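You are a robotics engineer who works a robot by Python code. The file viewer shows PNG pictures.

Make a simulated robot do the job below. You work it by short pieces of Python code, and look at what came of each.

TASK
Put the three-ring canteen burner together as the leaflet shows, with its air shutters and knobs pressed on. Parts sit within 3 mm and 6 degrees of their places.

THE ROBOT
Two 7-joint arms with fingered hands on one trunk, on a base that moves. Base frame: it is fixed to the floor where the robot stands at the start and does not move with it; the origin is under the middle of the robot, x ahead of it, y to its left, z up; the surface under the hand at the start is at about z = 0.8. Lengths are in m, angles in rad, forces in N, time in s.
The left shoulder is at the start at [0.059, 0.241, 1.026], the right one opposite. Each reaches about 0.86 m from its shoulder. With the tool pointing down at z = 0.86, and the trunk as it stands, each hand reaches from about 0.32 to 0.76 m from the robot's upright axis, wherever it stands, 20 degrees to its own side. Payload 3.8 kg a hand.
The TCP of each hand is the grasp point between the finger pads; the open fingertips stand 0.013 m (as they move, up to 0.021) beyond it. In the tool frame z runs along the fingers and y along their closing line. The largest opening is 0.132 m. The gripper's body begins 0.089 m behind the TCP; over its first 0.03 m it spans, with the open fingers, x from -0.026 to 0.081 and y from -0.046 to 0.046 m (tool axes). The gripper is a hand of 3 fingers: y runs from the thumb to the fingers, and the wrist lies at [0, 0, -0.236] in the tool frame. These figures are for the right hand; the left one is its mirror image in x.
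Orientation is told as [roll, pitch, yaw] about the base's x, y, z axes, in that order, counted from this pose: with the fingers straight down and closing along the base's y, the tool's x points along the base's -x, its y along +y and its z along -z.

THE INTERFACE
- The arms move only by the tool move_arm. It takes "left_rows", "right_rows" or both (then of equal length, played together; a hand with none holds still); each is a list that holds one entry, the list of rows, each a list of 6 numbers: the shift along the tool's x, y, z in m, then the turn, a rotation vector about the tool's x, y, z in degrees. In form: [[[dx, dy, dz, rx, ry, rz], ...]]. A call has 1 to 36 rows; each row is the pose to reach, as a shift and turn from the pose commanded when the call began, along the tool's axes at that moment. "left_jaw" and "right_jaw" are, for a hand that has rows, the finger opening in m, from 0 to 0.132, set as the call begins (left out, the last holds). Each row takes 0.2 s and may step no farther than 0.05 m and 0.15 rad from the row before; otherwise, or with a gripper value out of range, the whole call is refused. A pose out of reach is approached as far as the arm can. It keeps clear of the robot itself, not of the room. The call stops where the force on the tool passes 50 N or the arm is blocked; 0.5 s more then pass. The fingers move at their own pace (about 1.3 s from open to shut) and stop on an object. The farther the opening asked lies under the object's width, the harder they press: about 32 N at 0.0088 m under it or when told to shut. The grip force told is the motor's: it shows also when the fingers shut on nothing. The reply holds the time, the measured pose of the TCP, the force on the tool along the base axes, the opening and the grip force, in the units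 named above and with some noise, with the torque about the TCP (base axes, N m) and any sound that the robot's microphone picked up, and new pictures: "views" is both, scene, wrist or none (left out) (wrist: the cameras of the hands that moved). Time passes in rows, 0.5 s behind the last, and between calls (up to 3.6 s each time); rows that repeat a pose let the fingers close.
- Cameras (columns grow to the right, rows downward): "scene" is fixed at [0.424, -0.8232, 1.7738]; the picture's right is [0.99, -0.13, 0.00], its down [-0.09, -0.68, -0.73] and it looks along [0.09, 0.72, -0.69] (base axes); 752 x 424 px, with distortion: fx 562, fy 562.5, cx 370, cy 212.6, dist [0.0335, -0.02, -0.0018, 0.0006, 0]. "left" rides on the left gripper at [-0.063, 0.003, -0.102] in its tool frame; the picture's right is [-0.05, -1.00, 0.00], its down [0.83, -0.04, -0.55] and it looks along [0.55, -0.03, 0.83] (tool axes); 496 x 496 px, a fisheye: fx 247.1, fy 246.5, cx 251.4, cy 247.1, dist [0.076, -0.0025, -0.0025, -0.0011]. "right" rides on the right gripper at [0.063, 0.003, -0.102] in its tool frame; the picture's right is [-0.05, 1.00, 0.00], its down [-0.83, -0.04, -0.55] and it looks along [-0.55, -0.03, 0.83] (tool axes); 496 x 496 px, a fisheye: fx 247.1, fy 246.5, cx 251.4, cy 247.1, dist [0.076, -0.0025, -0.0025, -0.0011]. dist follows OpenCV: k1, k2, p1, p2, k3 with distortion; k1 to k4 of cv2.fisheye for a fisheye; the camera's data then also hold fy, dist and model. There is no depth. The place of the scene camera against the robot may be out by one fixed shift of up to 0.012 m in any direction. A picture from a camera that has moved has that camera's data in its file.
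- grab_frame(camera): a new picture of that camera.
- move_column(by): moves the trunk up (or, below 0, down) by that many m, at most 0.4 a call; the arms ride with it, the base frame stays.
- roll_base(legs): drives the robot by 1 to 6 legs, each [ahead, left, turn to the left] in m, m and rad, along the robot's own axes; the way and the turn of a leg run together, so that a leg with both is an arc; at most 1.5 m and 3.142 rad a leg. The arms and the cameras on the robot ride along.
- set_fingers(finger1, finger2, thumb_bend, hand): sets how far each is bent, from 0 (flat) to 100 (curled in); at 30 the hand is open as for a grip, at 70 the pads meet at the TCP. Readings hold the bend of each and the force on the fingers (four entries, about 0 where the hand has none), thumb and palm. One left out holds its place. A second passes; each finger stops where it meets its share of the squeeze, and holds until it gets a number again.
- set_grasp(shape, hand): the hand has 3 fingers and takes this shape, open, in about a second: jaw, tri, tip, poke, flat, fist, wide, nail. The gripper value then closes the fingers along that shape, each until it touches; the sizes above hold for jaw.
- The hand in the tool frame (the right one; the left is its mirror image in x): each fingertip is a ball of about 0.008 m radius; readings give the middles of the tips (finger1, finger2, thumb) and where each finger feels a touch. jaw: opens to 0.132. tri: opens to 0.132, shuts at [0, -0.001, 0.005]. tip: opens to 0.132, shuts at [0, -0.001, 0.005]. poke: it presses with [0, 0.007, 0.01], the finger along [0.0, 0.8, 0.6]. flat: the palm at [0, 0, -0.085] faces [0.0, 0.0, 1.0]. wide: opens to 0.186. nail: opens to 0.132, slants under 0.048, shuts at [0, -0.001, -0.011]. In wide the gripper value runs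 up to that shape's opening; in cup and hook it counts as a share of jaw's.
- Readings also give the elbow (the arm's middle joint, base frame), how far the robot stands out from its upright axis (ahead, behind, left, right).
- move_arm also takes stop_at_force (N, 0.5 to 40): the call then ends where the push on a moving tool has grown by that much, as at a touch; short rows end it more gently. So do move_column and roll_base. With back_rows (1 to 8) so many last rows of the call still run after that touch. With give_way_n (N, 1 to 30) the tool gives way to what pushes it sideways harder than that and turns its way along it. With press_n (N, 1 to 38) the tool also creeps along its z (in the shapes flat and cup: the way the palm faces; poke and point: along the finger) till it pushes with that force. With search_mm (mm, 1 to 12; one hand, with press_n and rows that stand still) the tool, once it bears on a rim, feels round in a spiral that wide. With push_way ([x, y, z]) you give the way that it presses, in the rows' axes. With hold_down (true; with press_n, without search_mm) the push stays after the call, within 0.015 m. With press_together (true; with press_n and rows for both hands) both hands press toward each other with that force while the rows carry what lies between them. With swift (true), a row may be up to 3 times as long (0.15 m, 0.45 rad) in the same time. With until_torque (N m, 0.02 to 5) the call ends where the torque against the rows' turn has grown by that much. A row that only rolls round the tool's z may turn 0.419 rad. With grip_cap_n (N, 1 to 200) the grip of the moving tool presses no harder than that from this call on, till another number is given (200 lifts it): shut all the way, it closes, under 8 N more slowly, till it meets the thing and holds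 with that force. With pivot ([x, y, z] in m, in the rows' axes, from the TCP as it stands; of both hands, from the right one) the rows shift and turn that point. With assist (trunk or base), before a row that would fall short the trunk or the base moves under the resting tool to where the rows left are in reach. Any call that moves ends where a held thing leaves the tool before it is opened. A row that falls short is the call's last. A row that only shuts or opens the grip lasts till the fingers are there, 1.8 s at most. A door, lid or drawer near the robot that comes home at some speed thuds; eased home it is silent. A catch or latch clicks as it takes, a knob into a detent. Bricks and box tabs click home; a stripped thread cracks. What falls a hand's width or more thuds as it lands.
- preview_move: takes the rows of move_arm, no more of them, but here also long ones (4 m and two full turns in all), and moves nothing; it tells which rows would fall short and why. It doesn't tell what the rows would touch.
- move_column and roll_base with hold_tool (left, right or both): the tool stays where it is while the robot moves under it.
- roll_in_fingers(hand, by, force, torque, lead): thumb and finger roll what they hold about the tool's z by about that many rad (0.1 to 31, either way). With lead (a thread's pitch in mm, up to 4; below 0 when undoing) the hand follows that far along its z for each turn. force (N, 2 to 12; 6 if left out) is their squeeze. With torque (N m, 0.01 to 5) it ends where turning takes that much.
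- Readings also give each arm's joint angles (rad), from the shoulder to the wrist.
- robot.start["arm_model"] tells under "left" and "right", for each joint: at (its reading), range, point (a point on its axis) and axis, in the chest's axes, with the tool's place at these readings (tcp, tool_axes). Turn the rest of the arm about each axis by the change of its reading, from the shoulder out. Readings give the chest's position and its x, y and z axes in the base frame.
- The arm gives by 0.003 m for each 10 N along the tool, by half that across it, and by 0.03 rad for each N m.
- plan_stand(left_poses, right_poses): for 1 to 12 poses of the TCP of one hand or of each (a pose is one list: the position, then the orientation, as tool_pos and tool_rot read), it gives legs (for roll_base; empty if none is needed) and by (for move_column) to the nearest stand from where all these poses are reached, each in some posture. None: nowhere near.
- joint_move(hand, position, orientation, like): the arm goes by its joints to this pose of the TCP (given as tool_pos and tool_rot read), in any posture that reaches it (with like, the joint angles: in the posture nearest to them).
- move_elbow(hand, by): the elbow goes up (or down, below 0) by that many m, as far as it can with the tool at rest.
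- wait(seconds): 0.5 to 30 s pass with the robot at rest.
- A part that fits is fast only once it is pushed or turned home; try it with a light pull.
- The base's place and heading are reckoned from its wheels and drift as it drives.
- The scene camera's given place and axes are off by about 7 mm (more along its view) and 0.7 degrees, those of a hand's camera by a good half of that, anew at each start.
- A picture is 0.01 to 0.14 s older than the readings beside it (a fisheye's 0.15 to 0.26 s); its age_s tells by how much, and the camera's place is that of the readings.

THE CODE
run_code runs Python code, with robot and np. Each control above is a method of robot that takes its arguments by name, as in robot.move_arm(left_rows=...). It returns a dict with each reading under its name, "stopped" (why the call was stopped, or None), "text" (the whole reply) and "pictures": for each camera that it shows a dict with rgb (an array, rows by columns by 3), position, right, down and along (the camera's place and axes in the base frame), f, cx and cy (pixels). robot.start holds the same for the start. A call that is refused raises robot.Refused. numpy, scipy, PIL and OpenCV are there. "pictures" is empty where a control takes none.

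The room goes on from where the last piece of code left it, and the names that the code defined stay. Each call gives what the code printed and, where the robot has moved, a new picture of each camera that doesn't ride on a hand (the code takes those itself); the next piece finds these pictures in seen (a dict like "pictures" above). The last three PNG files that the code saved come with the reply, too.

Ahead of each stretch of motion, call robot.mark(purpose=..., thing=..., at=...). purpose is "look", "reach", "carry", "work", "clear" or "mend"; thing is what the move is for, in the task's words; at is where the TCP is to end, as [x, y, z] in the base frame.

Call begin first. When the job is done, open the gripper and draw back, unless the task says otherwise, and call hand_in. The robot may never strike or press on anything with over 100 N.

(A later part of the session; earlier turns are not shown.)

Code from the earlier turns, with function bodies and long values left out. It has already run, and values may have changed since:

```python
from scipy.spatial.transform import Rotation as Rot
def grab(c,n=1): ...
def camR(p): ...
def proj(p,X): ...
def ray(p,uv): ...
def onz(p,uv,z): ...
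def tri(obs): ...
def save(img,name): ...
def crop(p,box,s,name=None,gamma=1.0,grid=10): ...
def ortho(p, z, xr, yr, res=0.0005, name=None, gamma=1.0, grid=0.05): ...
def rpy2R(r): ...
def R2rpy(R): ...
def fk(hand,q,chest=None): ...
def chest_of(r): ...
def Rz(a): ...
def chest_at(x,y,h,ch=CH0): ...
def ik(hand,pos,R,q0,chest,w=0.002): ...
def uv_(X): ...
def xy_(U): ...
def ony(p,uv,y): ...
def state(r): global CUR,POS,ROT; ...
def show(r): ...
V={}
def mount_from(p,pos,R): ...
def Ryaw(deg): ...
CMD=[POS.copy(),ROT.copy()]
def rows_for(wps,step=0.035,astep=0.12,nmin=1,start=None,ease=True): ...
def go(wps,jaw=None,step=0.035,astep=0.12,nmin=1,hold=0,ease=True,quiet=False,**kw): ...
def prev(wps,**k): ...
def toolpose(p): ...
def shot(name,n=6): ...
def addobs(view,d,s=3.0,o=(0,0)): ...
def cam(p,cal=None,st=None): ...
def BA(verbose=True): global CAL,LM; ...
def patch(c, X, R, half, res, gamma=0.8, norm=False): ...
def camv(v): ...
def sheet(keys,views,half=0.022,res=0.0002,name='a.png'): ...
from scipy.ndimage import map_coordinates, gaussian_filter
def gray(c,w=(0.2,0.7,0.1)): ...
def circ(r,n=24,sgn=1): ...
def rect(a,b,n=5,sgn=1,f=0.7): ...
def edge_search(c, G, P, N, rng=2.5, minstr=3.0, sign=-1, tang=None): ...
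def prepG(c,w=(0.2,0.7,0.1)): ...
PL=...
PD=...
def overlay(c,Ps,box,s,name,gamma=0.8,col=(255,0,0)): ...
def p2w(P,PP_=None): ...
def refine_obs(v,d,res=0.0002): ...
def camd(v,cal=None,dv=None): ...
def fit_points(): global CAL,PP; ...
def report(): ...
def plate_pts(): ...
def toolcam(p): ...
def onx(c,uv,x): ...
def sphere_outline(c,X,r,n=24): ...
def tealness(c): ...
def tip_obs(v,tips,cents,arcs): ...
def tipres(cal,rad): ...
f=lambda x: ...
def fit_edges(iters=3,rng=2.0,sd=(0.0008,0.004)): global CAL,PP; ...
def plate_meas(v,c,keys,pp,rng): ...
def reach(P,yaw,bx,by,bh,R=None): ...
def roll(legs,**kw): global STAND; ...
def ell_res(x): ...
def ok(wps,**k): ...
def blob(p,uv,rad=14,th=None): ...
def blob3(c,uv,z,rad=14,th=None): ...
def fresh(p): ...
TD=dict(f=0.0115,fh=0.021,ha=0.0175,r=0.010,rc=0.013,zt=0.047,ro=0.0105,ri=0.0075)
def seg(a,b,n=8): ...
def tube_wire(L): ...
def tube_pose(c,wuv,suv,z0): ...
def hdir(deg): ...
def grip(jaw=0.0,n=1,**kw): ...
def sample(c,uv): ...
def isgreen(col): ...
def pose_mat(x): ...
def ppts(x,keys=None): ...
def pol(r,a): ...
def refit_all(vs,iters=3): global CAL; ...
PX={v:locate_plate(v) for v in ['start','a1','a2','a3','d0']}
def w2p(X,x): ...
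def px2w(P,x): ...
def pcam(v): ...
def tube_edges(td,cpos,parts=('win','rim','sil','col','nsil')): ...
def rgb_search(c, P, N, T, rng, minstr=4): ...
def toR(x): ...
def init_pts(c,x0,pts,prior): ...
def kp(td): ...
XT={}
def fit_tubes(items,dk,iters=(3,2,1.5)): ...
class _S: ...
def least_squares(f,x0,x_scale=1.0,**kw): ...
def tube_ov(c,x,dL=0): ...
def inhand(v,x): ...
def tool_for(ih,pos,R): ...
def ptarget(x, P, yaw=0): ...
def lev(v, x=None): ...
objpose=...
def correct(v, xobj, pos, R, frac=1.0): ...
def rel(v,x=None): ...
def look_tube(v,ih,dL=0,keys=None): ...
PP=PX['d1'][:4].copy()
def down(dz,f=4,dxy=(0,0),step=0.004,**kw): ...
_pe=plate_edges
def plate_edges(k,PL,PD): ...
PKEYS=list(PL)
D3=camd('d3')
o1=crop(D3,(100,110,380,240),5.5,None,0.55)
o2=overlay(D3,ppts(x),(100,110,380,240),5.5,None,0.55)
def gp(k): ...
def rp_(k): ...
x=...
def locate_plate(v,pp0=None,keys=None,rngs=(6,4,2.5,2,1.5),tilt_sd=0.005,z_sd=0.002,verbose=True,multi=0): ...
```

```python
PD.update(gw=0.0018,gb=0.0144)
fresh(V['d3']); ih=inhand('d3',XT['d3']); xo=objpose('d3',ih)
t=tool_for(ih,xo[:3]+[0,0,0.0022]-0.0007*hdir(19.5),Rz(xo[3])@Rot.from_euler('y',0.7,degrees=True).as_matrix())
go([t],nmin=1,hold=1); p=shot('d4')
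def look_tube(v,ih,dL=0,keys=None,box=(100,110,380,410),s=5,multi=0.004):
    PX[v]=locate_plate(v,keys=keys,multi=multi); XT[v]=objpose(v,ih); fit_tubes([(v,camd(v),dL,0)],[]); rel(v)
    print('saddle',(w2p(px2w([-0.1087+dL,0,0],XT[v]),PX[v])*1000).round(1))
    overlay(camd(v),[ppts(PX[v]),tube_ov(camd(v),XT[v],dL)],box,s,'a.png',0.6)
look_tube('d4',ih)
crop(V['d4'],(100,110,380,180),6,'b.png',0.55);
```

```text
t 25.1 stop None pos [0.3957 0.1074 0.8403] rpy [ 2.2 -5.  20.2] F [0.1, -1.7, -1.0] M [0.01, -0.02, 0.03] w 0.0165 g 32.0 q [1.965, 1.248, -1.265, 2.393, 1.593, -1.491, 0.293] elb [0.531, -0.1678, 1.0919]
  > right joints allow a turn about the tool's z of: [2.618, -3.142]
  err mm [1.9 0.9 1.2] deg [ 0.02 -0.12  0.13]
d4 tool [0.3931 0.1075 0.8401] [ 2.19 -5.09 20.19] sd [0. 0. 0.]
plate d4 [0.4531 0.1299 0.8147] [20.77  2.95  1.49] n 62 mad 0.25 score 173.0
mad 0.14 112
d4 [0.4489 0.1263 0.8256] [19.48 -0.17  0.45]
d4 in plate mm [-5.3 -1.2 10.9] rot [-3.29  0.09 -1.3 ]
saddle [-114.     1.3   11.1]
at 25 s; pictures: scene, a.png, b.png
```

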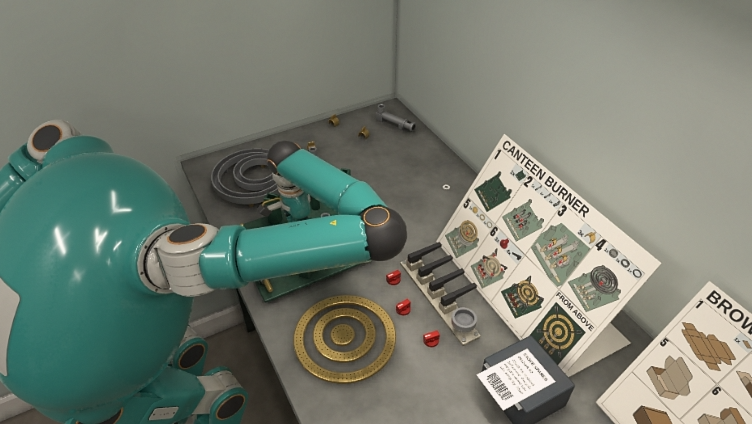

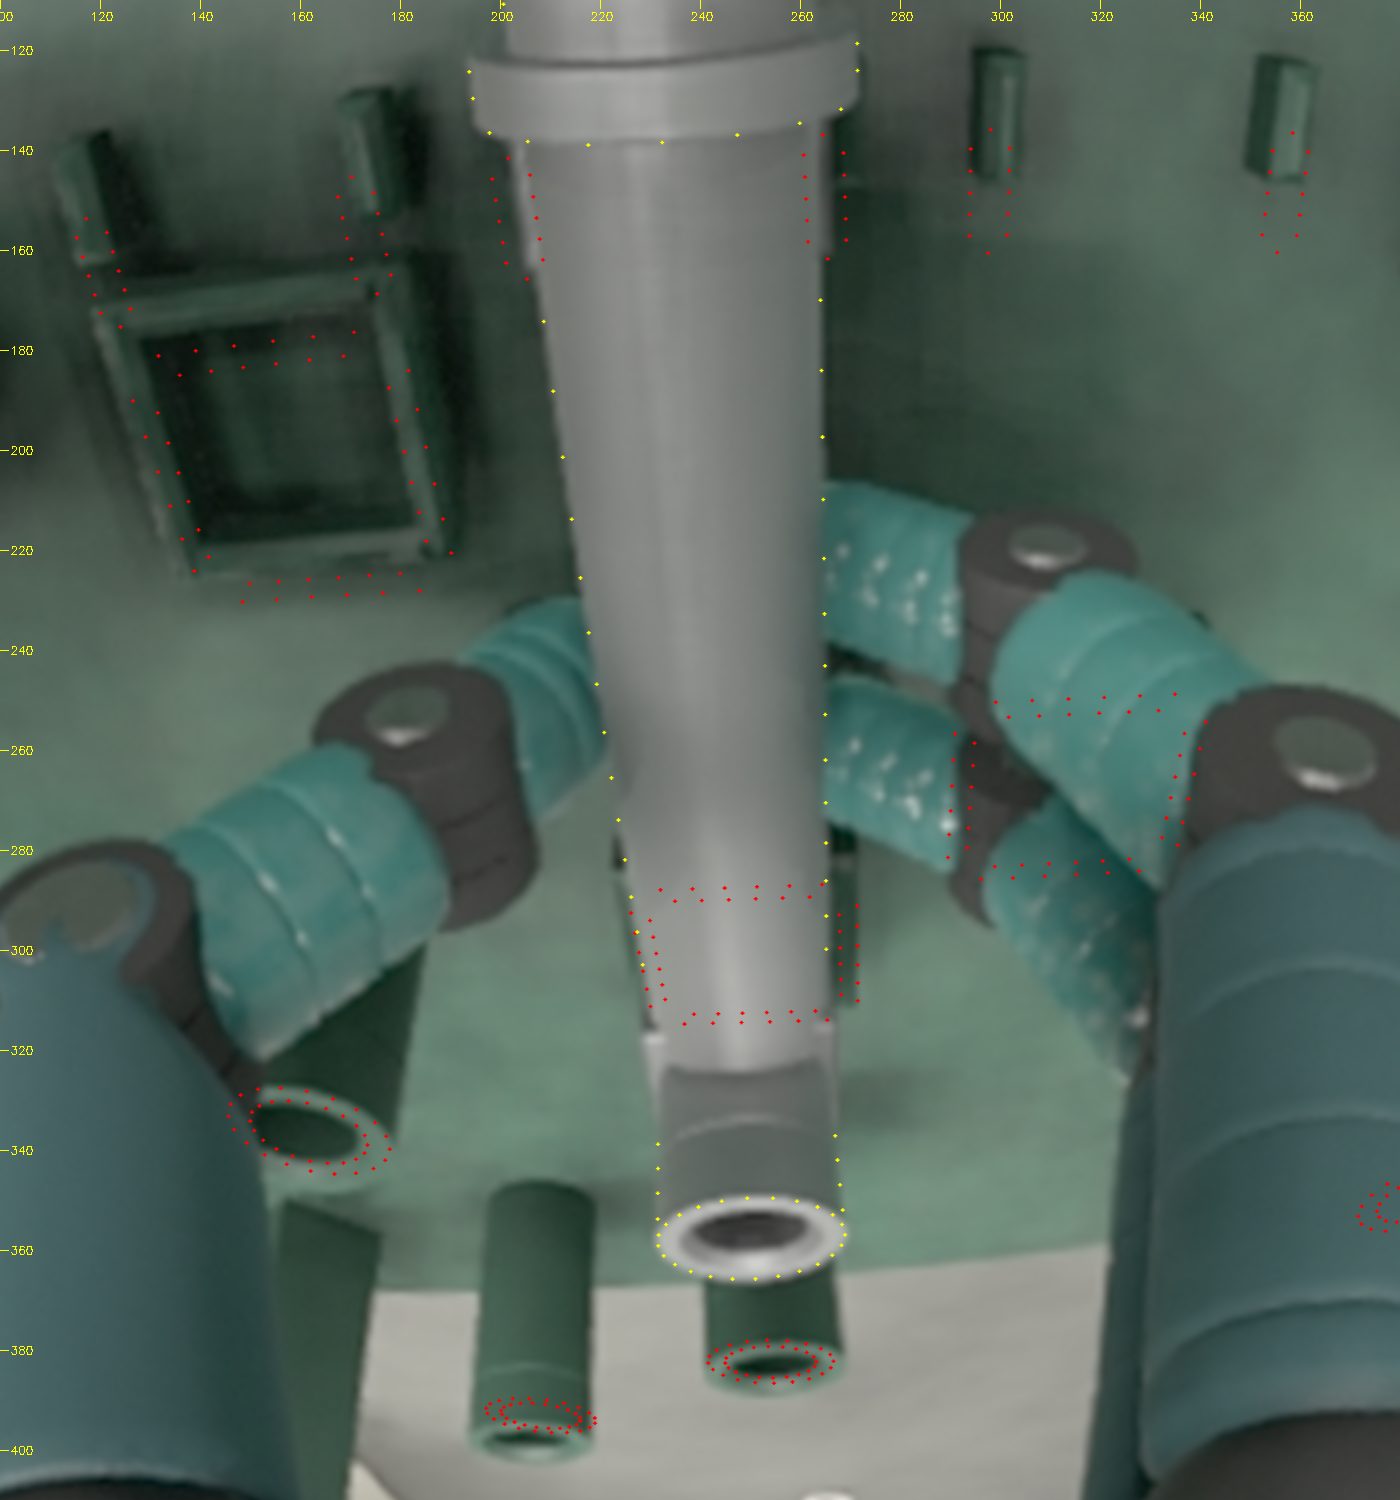

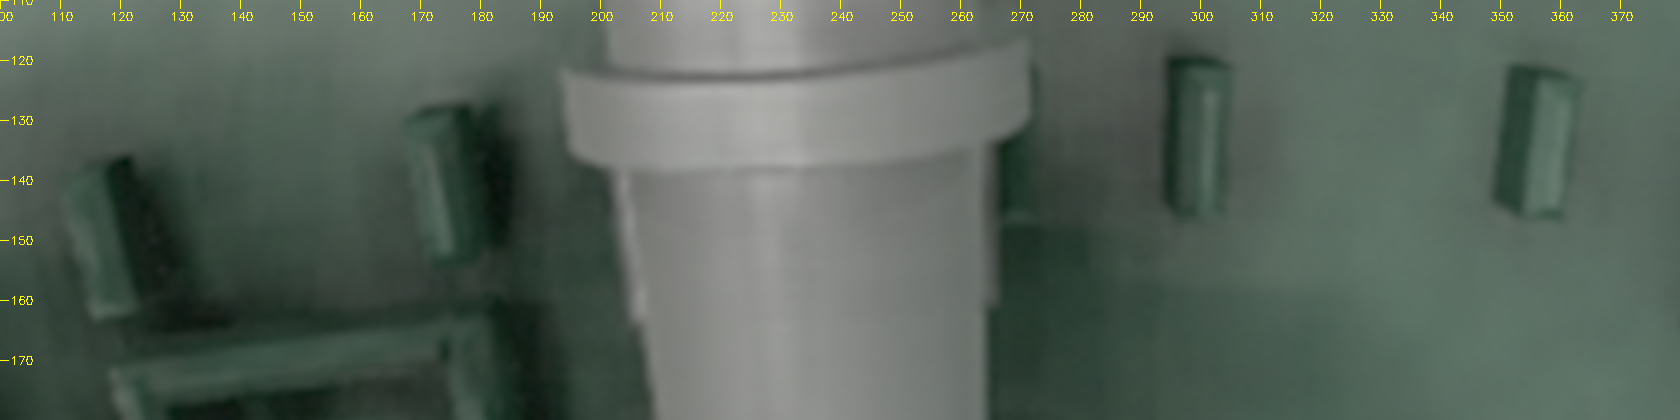

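```python
def still(name,n=6):
    r=robot.wait(seconds=0.5); state(r); print('F',r['right_wrist_force'],'M',r['right_moment'],'w',r['right_width'],'g',r['right_grip_force']); return shot(name,n)
p=still('d4'); look_tube('d4',ih); print(CMD[0])
crop(V['d4'],(100,110,380,180),6,'b.png',0.55);
```

```text
F [0.4, 0.1, -1.5] M [-0.03, -0.04, -0.01] w 0.0165 g 31.3
d4 tool [0.3933 0.1073 0.8398] [ 2.21 -5.1  20.21] sd [0. 0. 0.]
plate d4 [0.4492 0.1259 0.8139] [19.17  0.02  0.34] n 82 mad 0.34 score 214.0
mad 0.18 110
d4 [0.4491 0.126  0.8254] [19.38 -0.15  0.42]
d4 in plate mm [-0.2  0.2 11.5] rot [-0.14  0.13  0.21]
saddle [-108.9   -0.2   11.8]
[0.39380821 0.10652385 0.83907475]
at 26 s; pictures: scene, a.png, b.png
```

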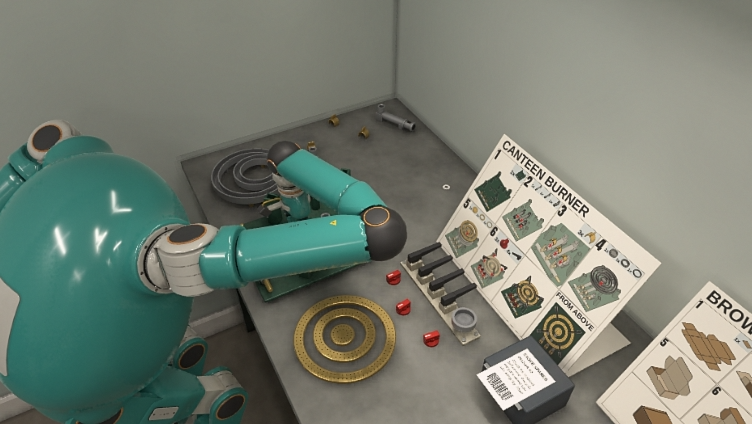

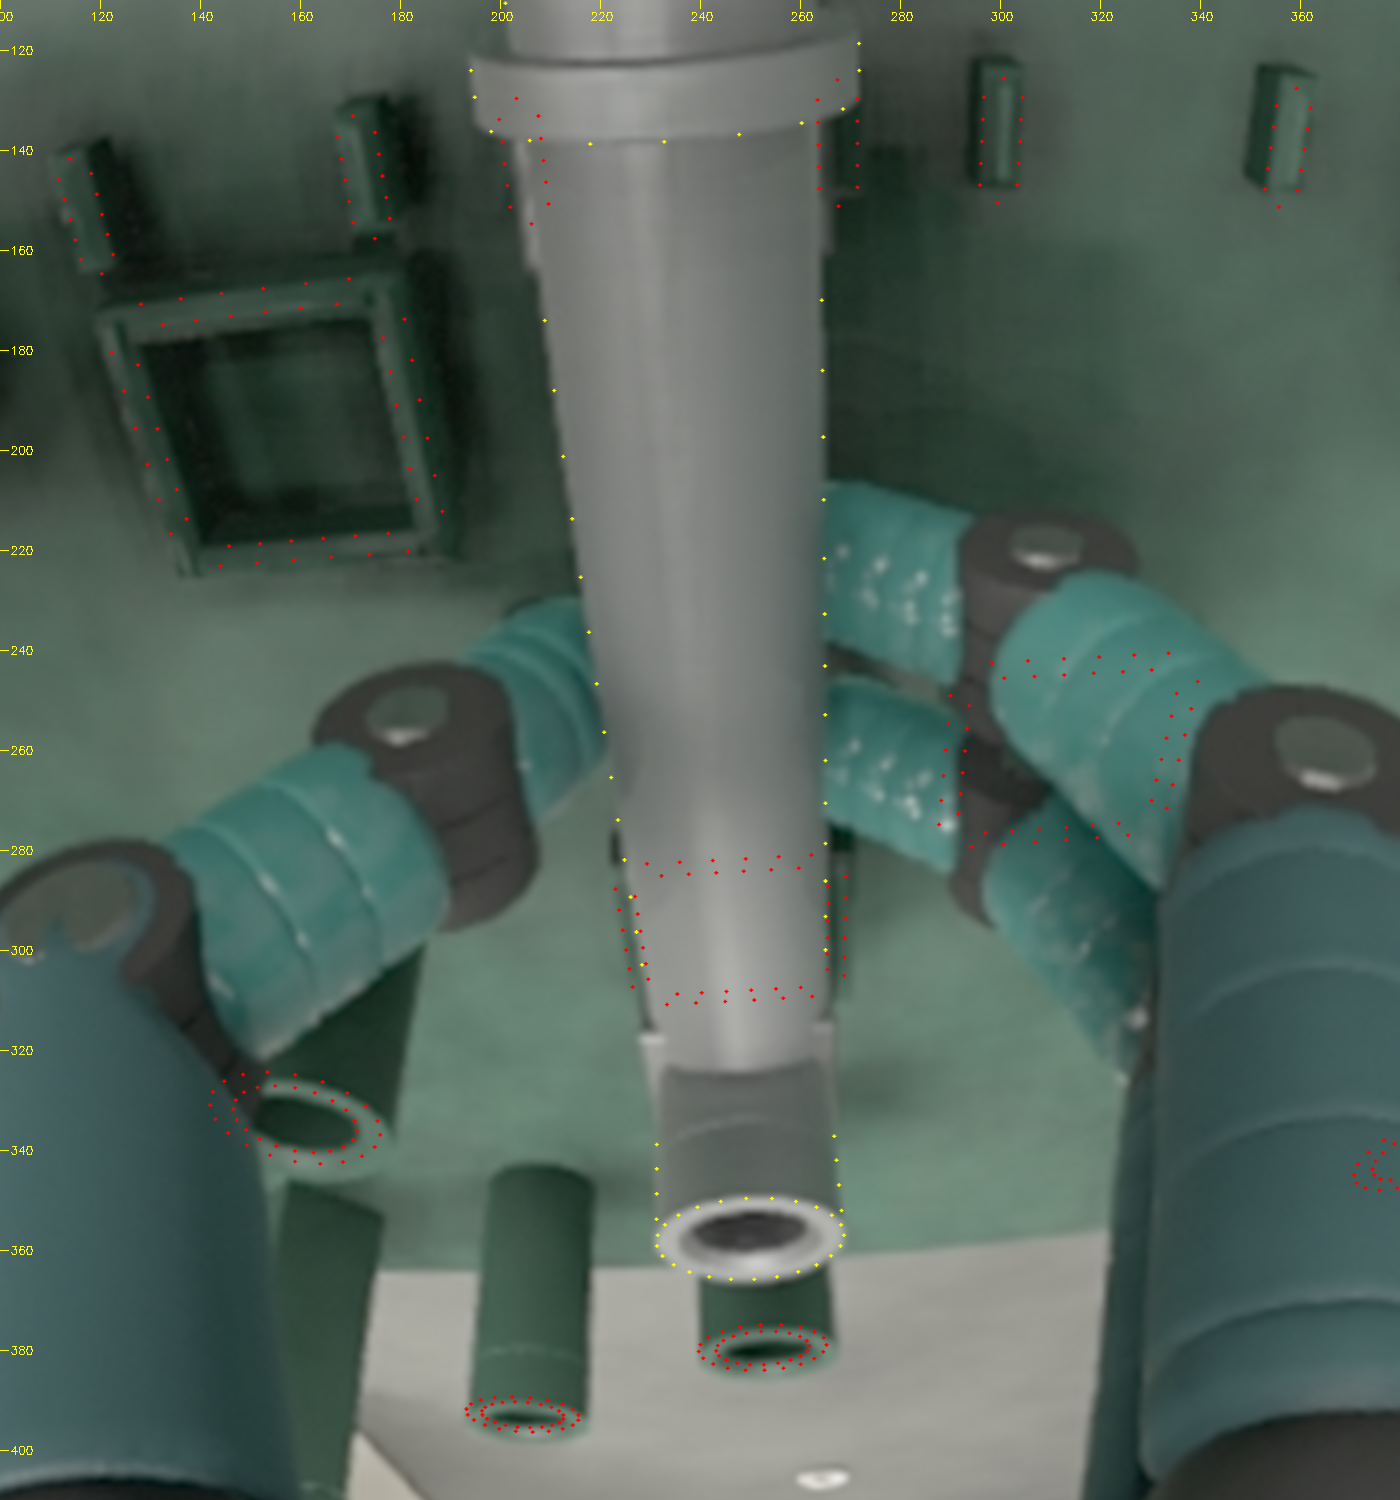

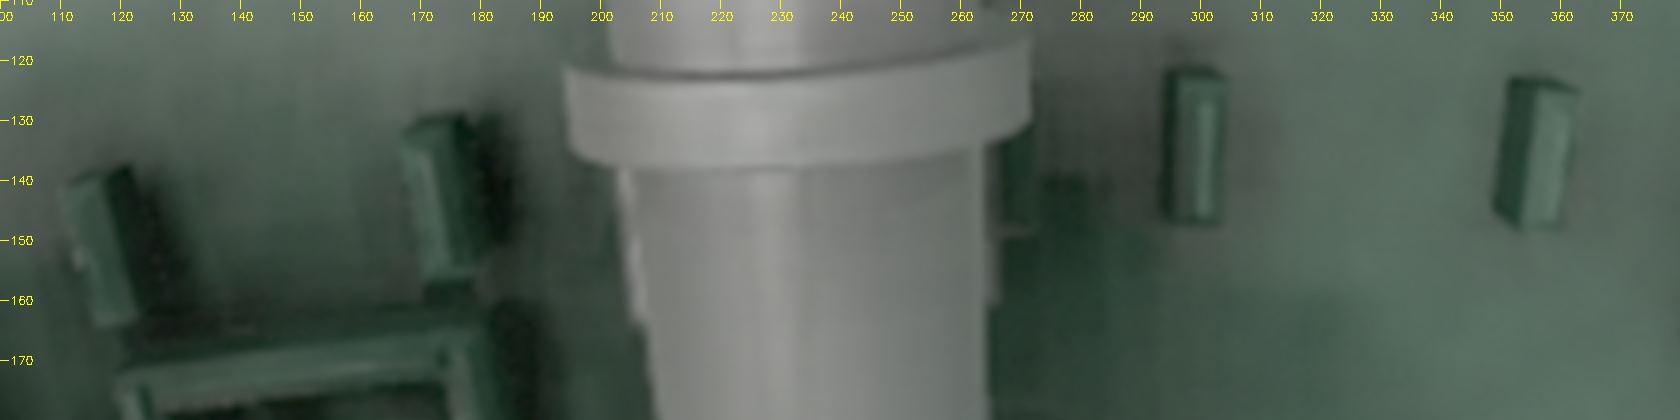

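```python
PP=PX['d4'][:4].copy(); PP[3]=np.radians(19.4)
d=0.0003*hdir(109.4)+0.0002*hdir(19.4)
r=down(0.0145,5,dxy=d[:2],step=0.002)
p=still('d5'); look_tube('d5',inhand('d4',XT['d4']))
```

```text
t 28.1 stop stopped in row 8 (right hand): the force on the tool changed by as much as was asked; the commanded pose now lies on the row's line, as far along as the tool got pos [0.3957 0.107  0.8268] rpy [ 2.2 -4.9 20.2] F [0.9, -0.2, 1.3] M [0.01, -0.01, 0.02] w 0.0031 g 32.2 q [1.936, 1.236, -1.281, 2.391, 1.553, -1.478, 0.298] elb [0.5357, -0.1628, 1.0834]
  > right joints allow a turn about the tool's z of: [2.618, -3.316]
  > stopped in row 8 (right hand): the force on the tool changed by as much as was asked; the commanded pose now lies on the row's line, as far along as the tool got
F [0.3, -0.4, 2.2] M [0.0, 0.02, 0.0] w 0.0017 g 31.9
d5 tool [0.394  0.1078 0.8267] [ 2.31 -4.92 20.26] sd [0. 0. 0.]
plate d5 [0.4499 0.1253 0.8136] [18.92 -0.24  0.27] n 75 mad 0.31 score 197.0
mad 0.36 53
d5 [0.4477 0.129  0.812 ] [19.74  5.05  2.27]
d5 in plate mm [-0.9  4.2 -1.7] rot [5.66 0.14 0.84]
saddle [-109.6    2.6   -1.5]
at 29 s; pictures: scene, a.png
```

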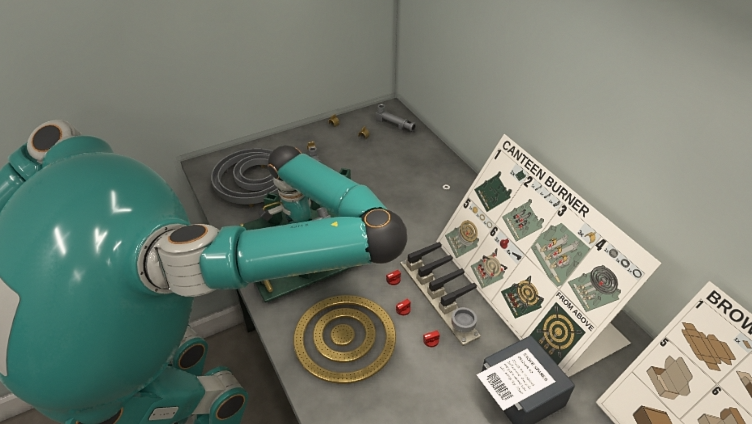

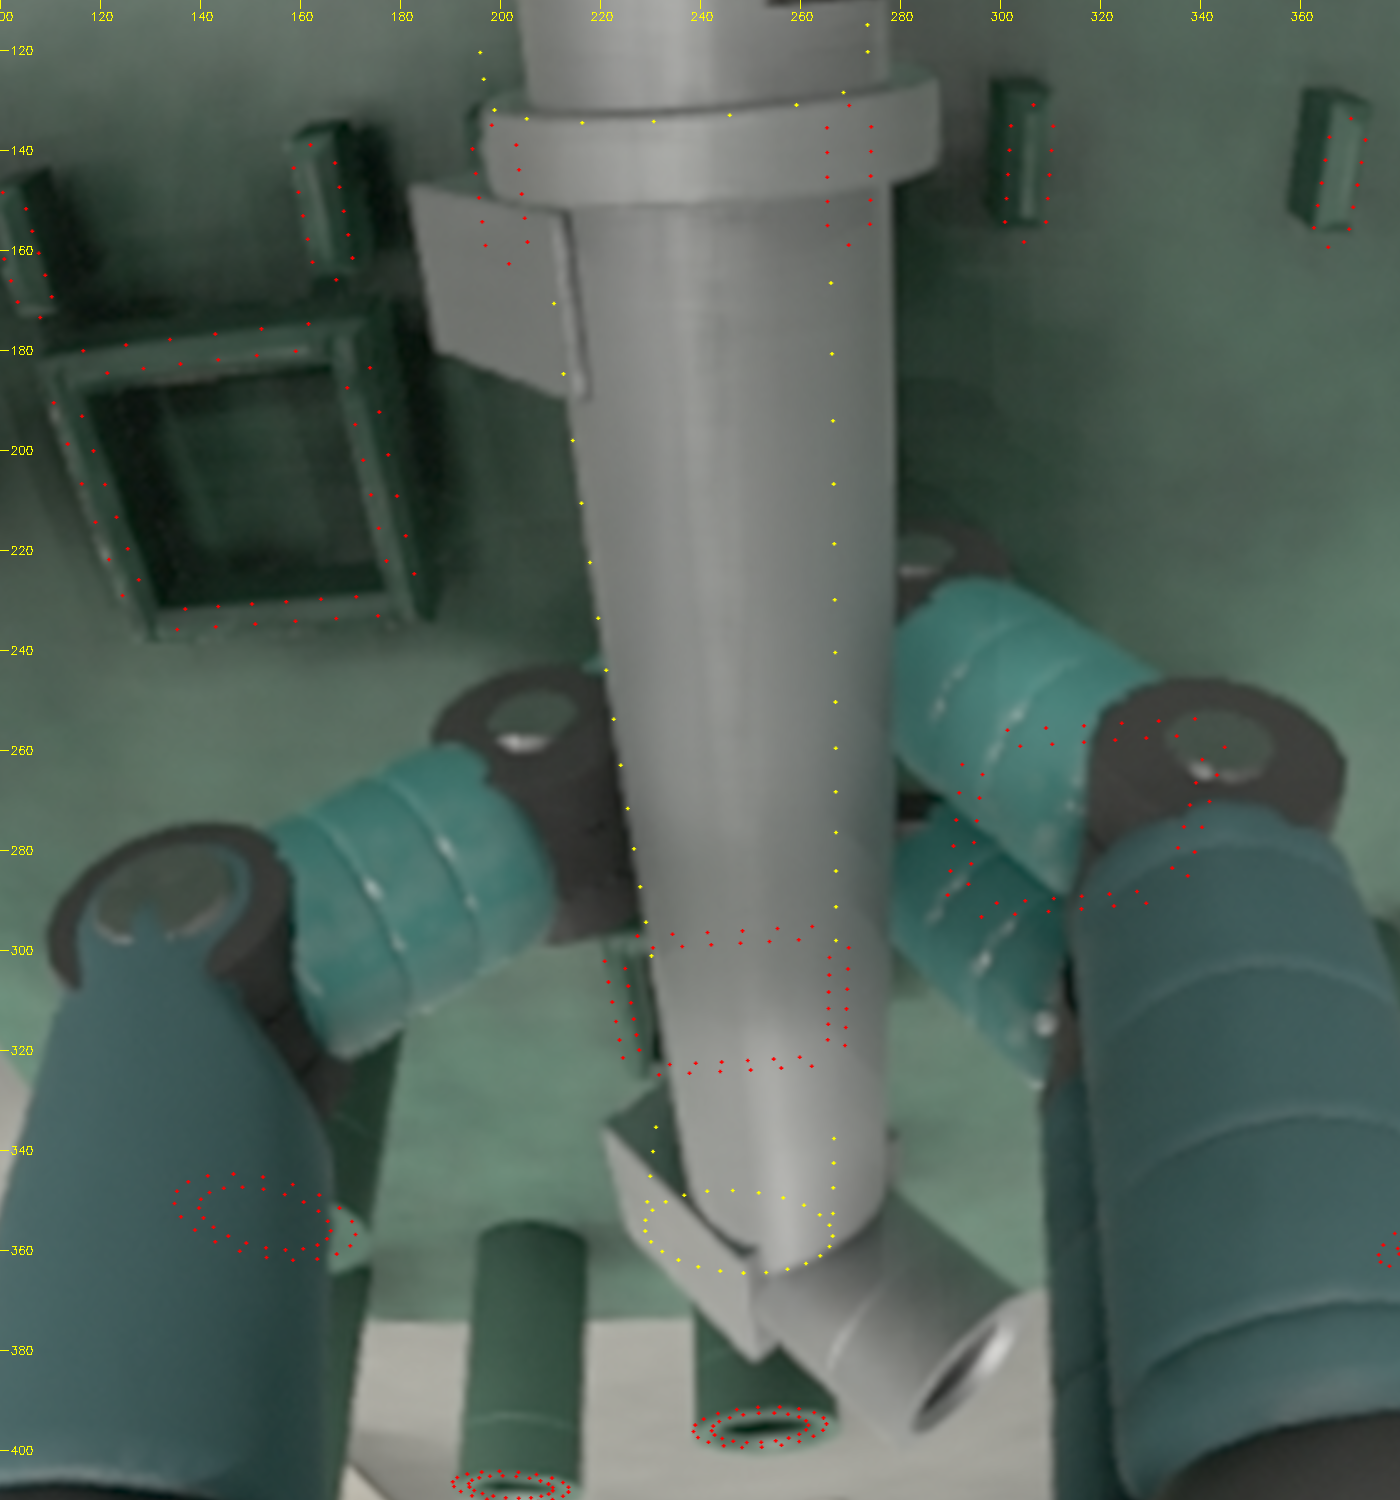

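```python
print(CUR['text'])
D5=camd('d5')
crop(D5,(0,0,496,496),3,'a.png',0.7,grid=20)
S3=grab('scene',12); crop(S3,(230,150,400,300),8,'b.png',0.7,grid=20);
```

```text
time_s: 28.6
left_tool_pos: [-0.0395, 0.2929, 0.5329]
left_tool_rot: [0.566, 0.044, -1.004]
left_wrist_force: [-0.4, 0.6, -0.1]
left_mean force: [0.1, -0.06, -0.13]
left_moment: [0.03, 0.01, 0.01]
left_width: 0.1319
left_grip_force: 0.0
left_shape: jaw
left_bend: [30.0, 30.0, 30.0]
left_finger forces: [0.1, 0.0, 0.0, 0.0, 0.0, 0.1]
left_fingertips: [[-0.0123, 0.0733, 0.0045], [0.0123, 0.0741, 0.0048], [0.0007, -0.0745, 0.0038]]
left_joint angles: [-0.705, 0.148, -0.171, 2.269, -0.01, -0.49, 0.024]
left_elbow: [-0.3436, 0.0834, 0.9051]
right_tool_pos: [0.3956, 0.1071, 0.8273]
right_tool_rot: [0.039, -0.085, 0.353]
right_wrist_force: [0.3, -0.4, 2.2]
right_mean force: [0.28, -0.26, 1.51]
right_moment: [0.0, 0.02, 0.0]
right_width: 0.0017
right_grip_force: 31.9
right_shape: jaw
right_bend: [74.0, 74.0, 73.0]
right_finger forces: [1.4, 1.3, 0.1, 0.0, 0.6, 0.0]
right_fingertips: [[0.0119, 0.0004, 0.0007], [-0.0115, 0.001, 0.0025], [-0.0002, -0.0001, -0.0011]]
right_touch: [[0.0107, 0.0134, -0.0156], [-0.0122, 0.0142, -0.0159], [0.0003, -0.0056, -0.0196]]
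right_joint angles: [1.937, 1.236, -1.279, 2.391, 1.555, -1.478, 0.297]
right_elbow: [0.5357, -0.1628, 1.0834]
trunk travel left (down, up): [-0.345, 0.136]
robot x, y, heading: [-0.0015, -0.001, 0.615]
stands out: [0.419, 0.302, 0.317, 0.507]
chest position: [0.0386, 0.0276, 1.044]
chest axes: [[0.71, 0.504, -0.4918], [-0.5789, 0.8154, 0.0], [0.401, 0.2847, 0.8707]]
at 29 s; pictures: a.png, b.png
```

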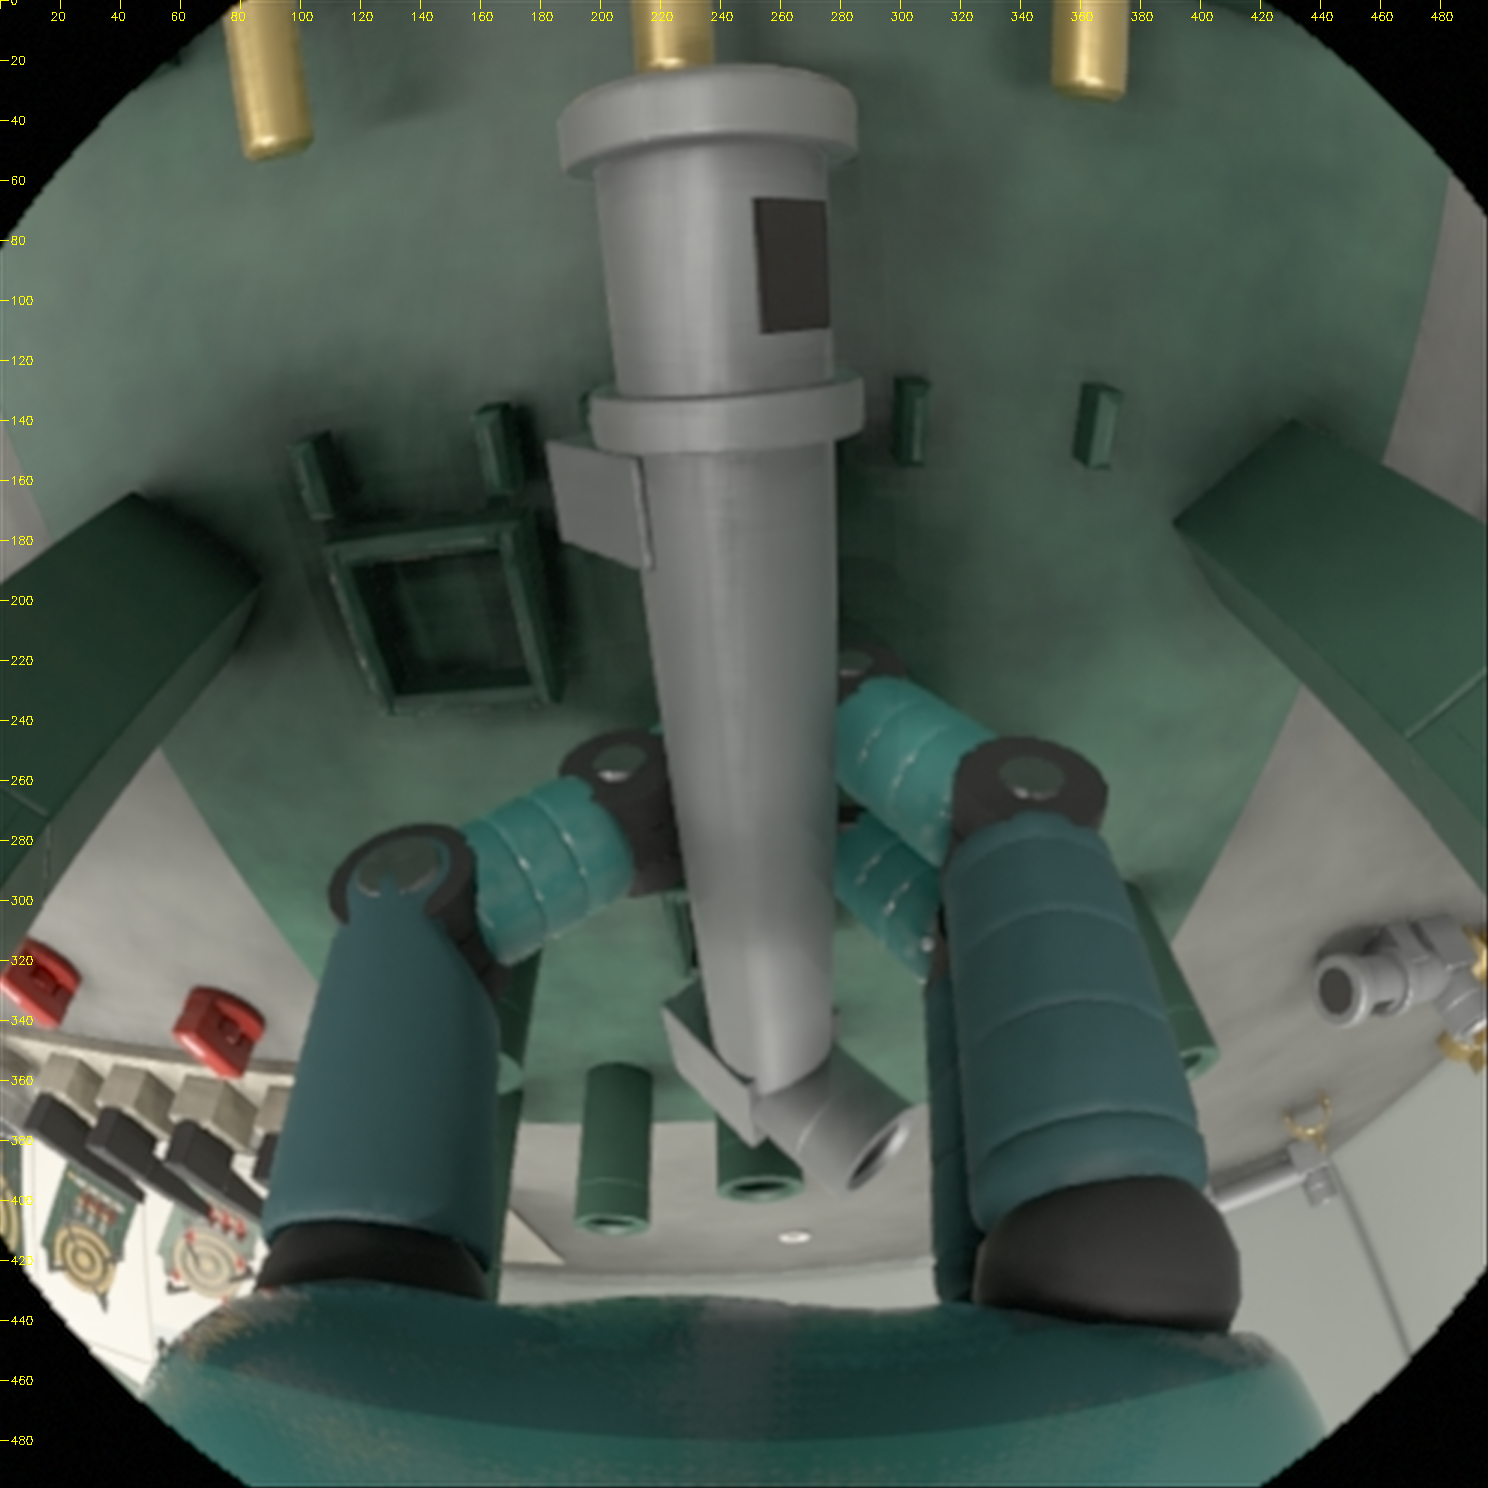

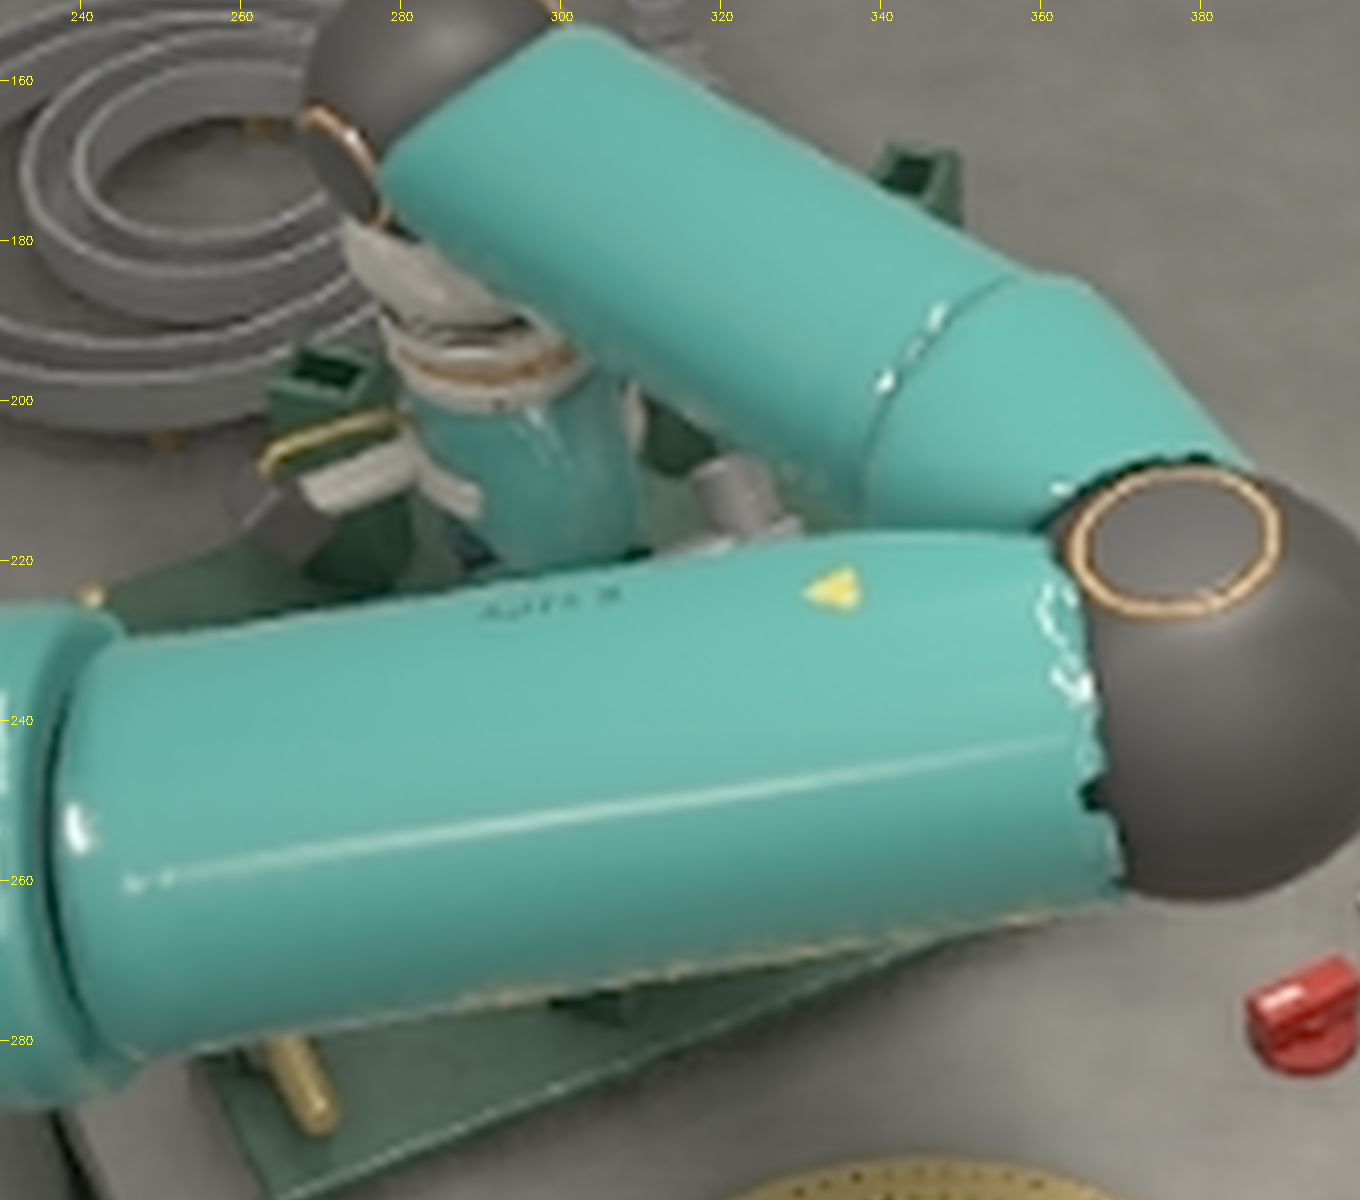

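```python
def fit_general(c,pos,R,dL=0,pts=None,rngs=(3,2,1.5),parts=('win','rim','sil','col','nsil')):
    td=dict(TD,L=TD['L']-dL)
    def ap(d): return pos+d[:3],Rot.from_rotvec(d[3:]).as_matrix()@R
    d=np.zeros(6)
    if pts:
        Pm=np.array([p for p,u in pts],float); U=np.array([u for p,u in pts],float)
        d=least_squares(lambda d: np.r_[(proj(c,Pm@ap(d)[1].T+ap(d)[0])-U).ravel(),d[:3]*20,d[3:]*1],d,x_scale=0.001).x
    for rng in rngs:
        p_,R_=ap(d); P,N,T=tube_edges(td,(c['position']-p_)@R_,parts); q,n,st,k=rgb_search(c,P@R_.T+p_,N@R_.T,T@R_.T,rng)
        s=least_squares(lambda d: np.sum((proj(c,P[k]@ap(d)[1].T+ap(d)[0])-q[k])*n[k],1),d,loss='soft_l1',f_scale=0.4,x_scale=0.001); d=s.x
    print('mad',np.median(abs(s.fun)).round(2),k.sum()); return ap(d)
def tube_report(pos,R,x):
    Rp=toR(x).T@R; yaw,pit,rol=Rot.from_matrix(Rp).as_euler('ZYX',degrees=True)
    ax=lambda s:(w2p(pos+R@[s,0,TD['ha']],x)*1000).round(1)
    print('roll %.1f pitch %.1f yaw %.1f'%(rol,pit,yaw),'axis at neck',ax(0),'at saddle',ax(-0.111),'foot',(w2p(pos,x)*1000).round(1))
def tube_draw(c,pos,R,dL=0,name='a.png',box=(130,10,350,410),s=3.5):
    P=np.vstack([tube_edges(dict(TD,L=TD['L']-dL),(c['position']-pos)@R)[0],tube_wire(TD['L']-dL)[:64]]); return overlay(c,[np.zeros((0,3)),P@R.T+pos],box,s,name,0.7)
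L=TD['L']
def wpts(uvs): return list(zip([(-L-.006,-.004,.0275),(-L-.006,.004,.0275),(-L+.006,.004,.0275),(-L+.006,-.004,.0275)],uvs))
R=Rz(PP[3])@Rot.from_euler('x',-45,degrees=True).as_matrix(); pos=p2w([0,0,0.036])-R@[0,0,TD['ha']]
pos,R=fit_general(D5,pos,R,pts=wpts([(251,66),(275,66.5),(277,109),(253.5,111)])+[((0,0,TD['zt']),(292.5,383)),((-0.012,-0.012,0),(221,336))])
PXs=np.r_[PP,0,0]; tube_report(pos,R,PXs); tube_draw(D5,pos,R); TP=(pos,R)
print('axis in tool',(V['d5']['tR'].T@(pos+R@[-0.058,0,TD['ha']]-V['d5']['tp'])*1000).round(1))
```

```text
mad 0.23 100
roll -37.0 pitch -4.0 yaw 0.9 axis at neck [ 1.9  5.2 39.7] at saddle [-108.9    3.6   32. ] foot [ 2.9 -4.7 26.6]
axis in tool [ -4.1   3.9 -22.4]
at 29 s; pictures: a.png
```

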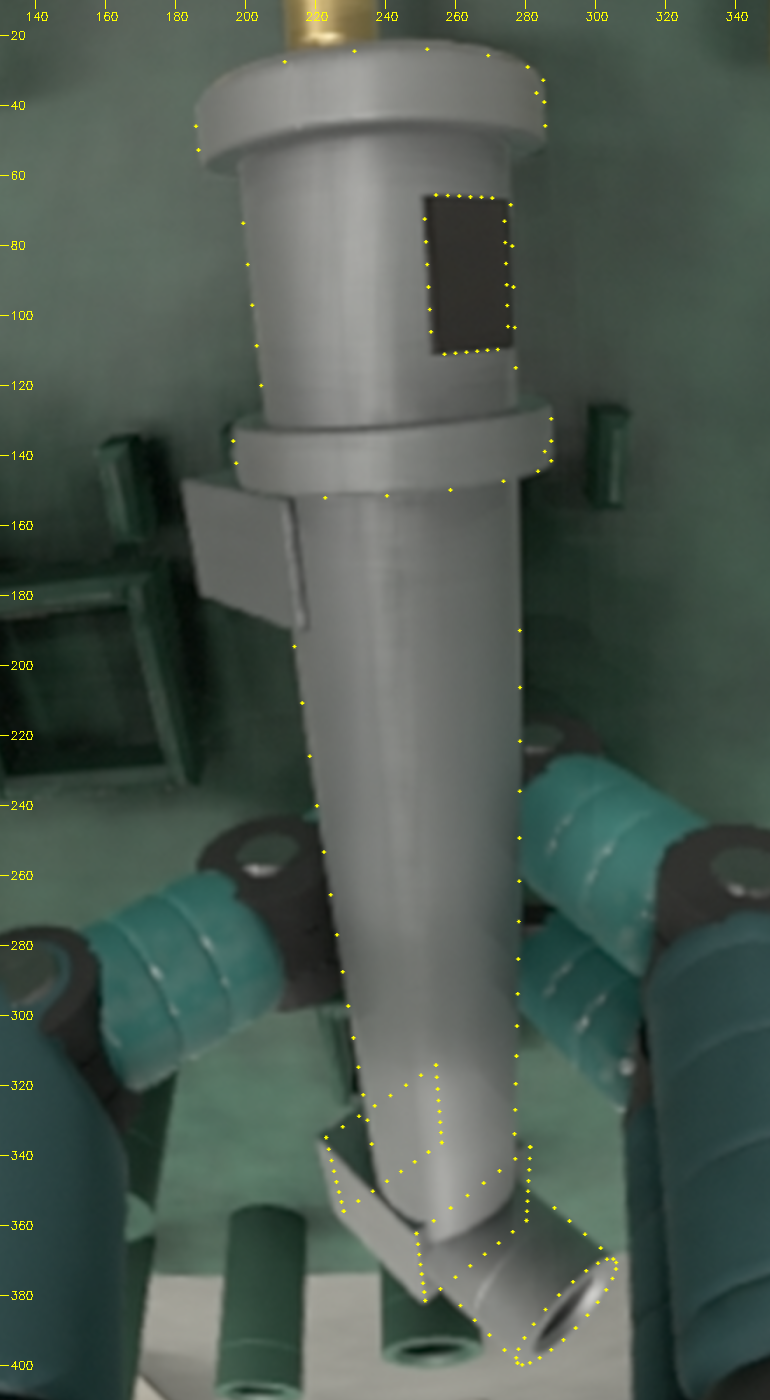

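```python
robot.mark(purpose='mend',thing='long mixing tube',at=[0.395,0.106,0.831])
fresh(V['d5'])
def carry_guess(v0,v1,TP):
    a,b=V[v0],V[v1]; Q=b['tR']@a['tR'].T; return b['tp']+Q@(TP[0]-a['tp']),Q@TP[1]
go([(CMD[0]+[0,0,0.0035]-0.004*hdir(109.4)+0.0*hdir(19.4),rpy2R(np.radians([0,-0.7,19.6])))],nmin=3)
r=robot.set_fingers(finger1=71,finger2=71,thumb_bend=71,hand='right'); show(r); print(r['right_fingertips'],r['right_finger forces'],r['right_bend'],r.get('right_touch'))
p=shot('d6'); crop(p,(100,0,400,440),3.2,'a.png',0.7,grid=20);
```

```text
t 29.5 stop None pos [0.3964 0.1033 0.8315] rpy [ 0.1 -0.9 19.7] F [-0.1, 0.2, -2.2] M [0.0, 0.0, -0.01] w 0.0002 g 32.8 q [1.943, 1.234, -1.274, 2.335, 1.646, -1.503, 0.246] elb [0.5337, -0.1635, 1.0831]
  > right joints allow a turn about the tool's z of: [2.618, -3.142]
  err mm [ 1.1 -0.7  1.3] deg [ 0.18 -0.17  0.11]
t 30.7 stop None pos [0.3965 0.1033 0.831 ] rpy [ 0.1 -0.9 19.7] F [-0.5, -0.1, -0.9] M [-0.04, 0.02, -0.02] w 0.0001 g 0.5 q [1.941, 1.234, -1.276, 2.335, 1.642, -1.503, 0.248] elb [0.5337, -0.1635, 1.0831]
[[0.0125, 0.0035, 0.0039], [-0.0119, 0.0055, 0.0035], [-0.0001, -0.002, -0.0007]] [0.8, 0.5, 0.0, 0.0, 0.0, 0.0] [72.0, 72.0, 72.0] [[0.0107, 0.0146, -0.0141], [-0.0119, 0.0153, -0.0142], None]
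d6 tool [0.3953 0.1022 0.8306] [ 0.09 -0.95 19.75] sd [0. 0. 0.]
at 31 s; pictures: scene, a.png
```

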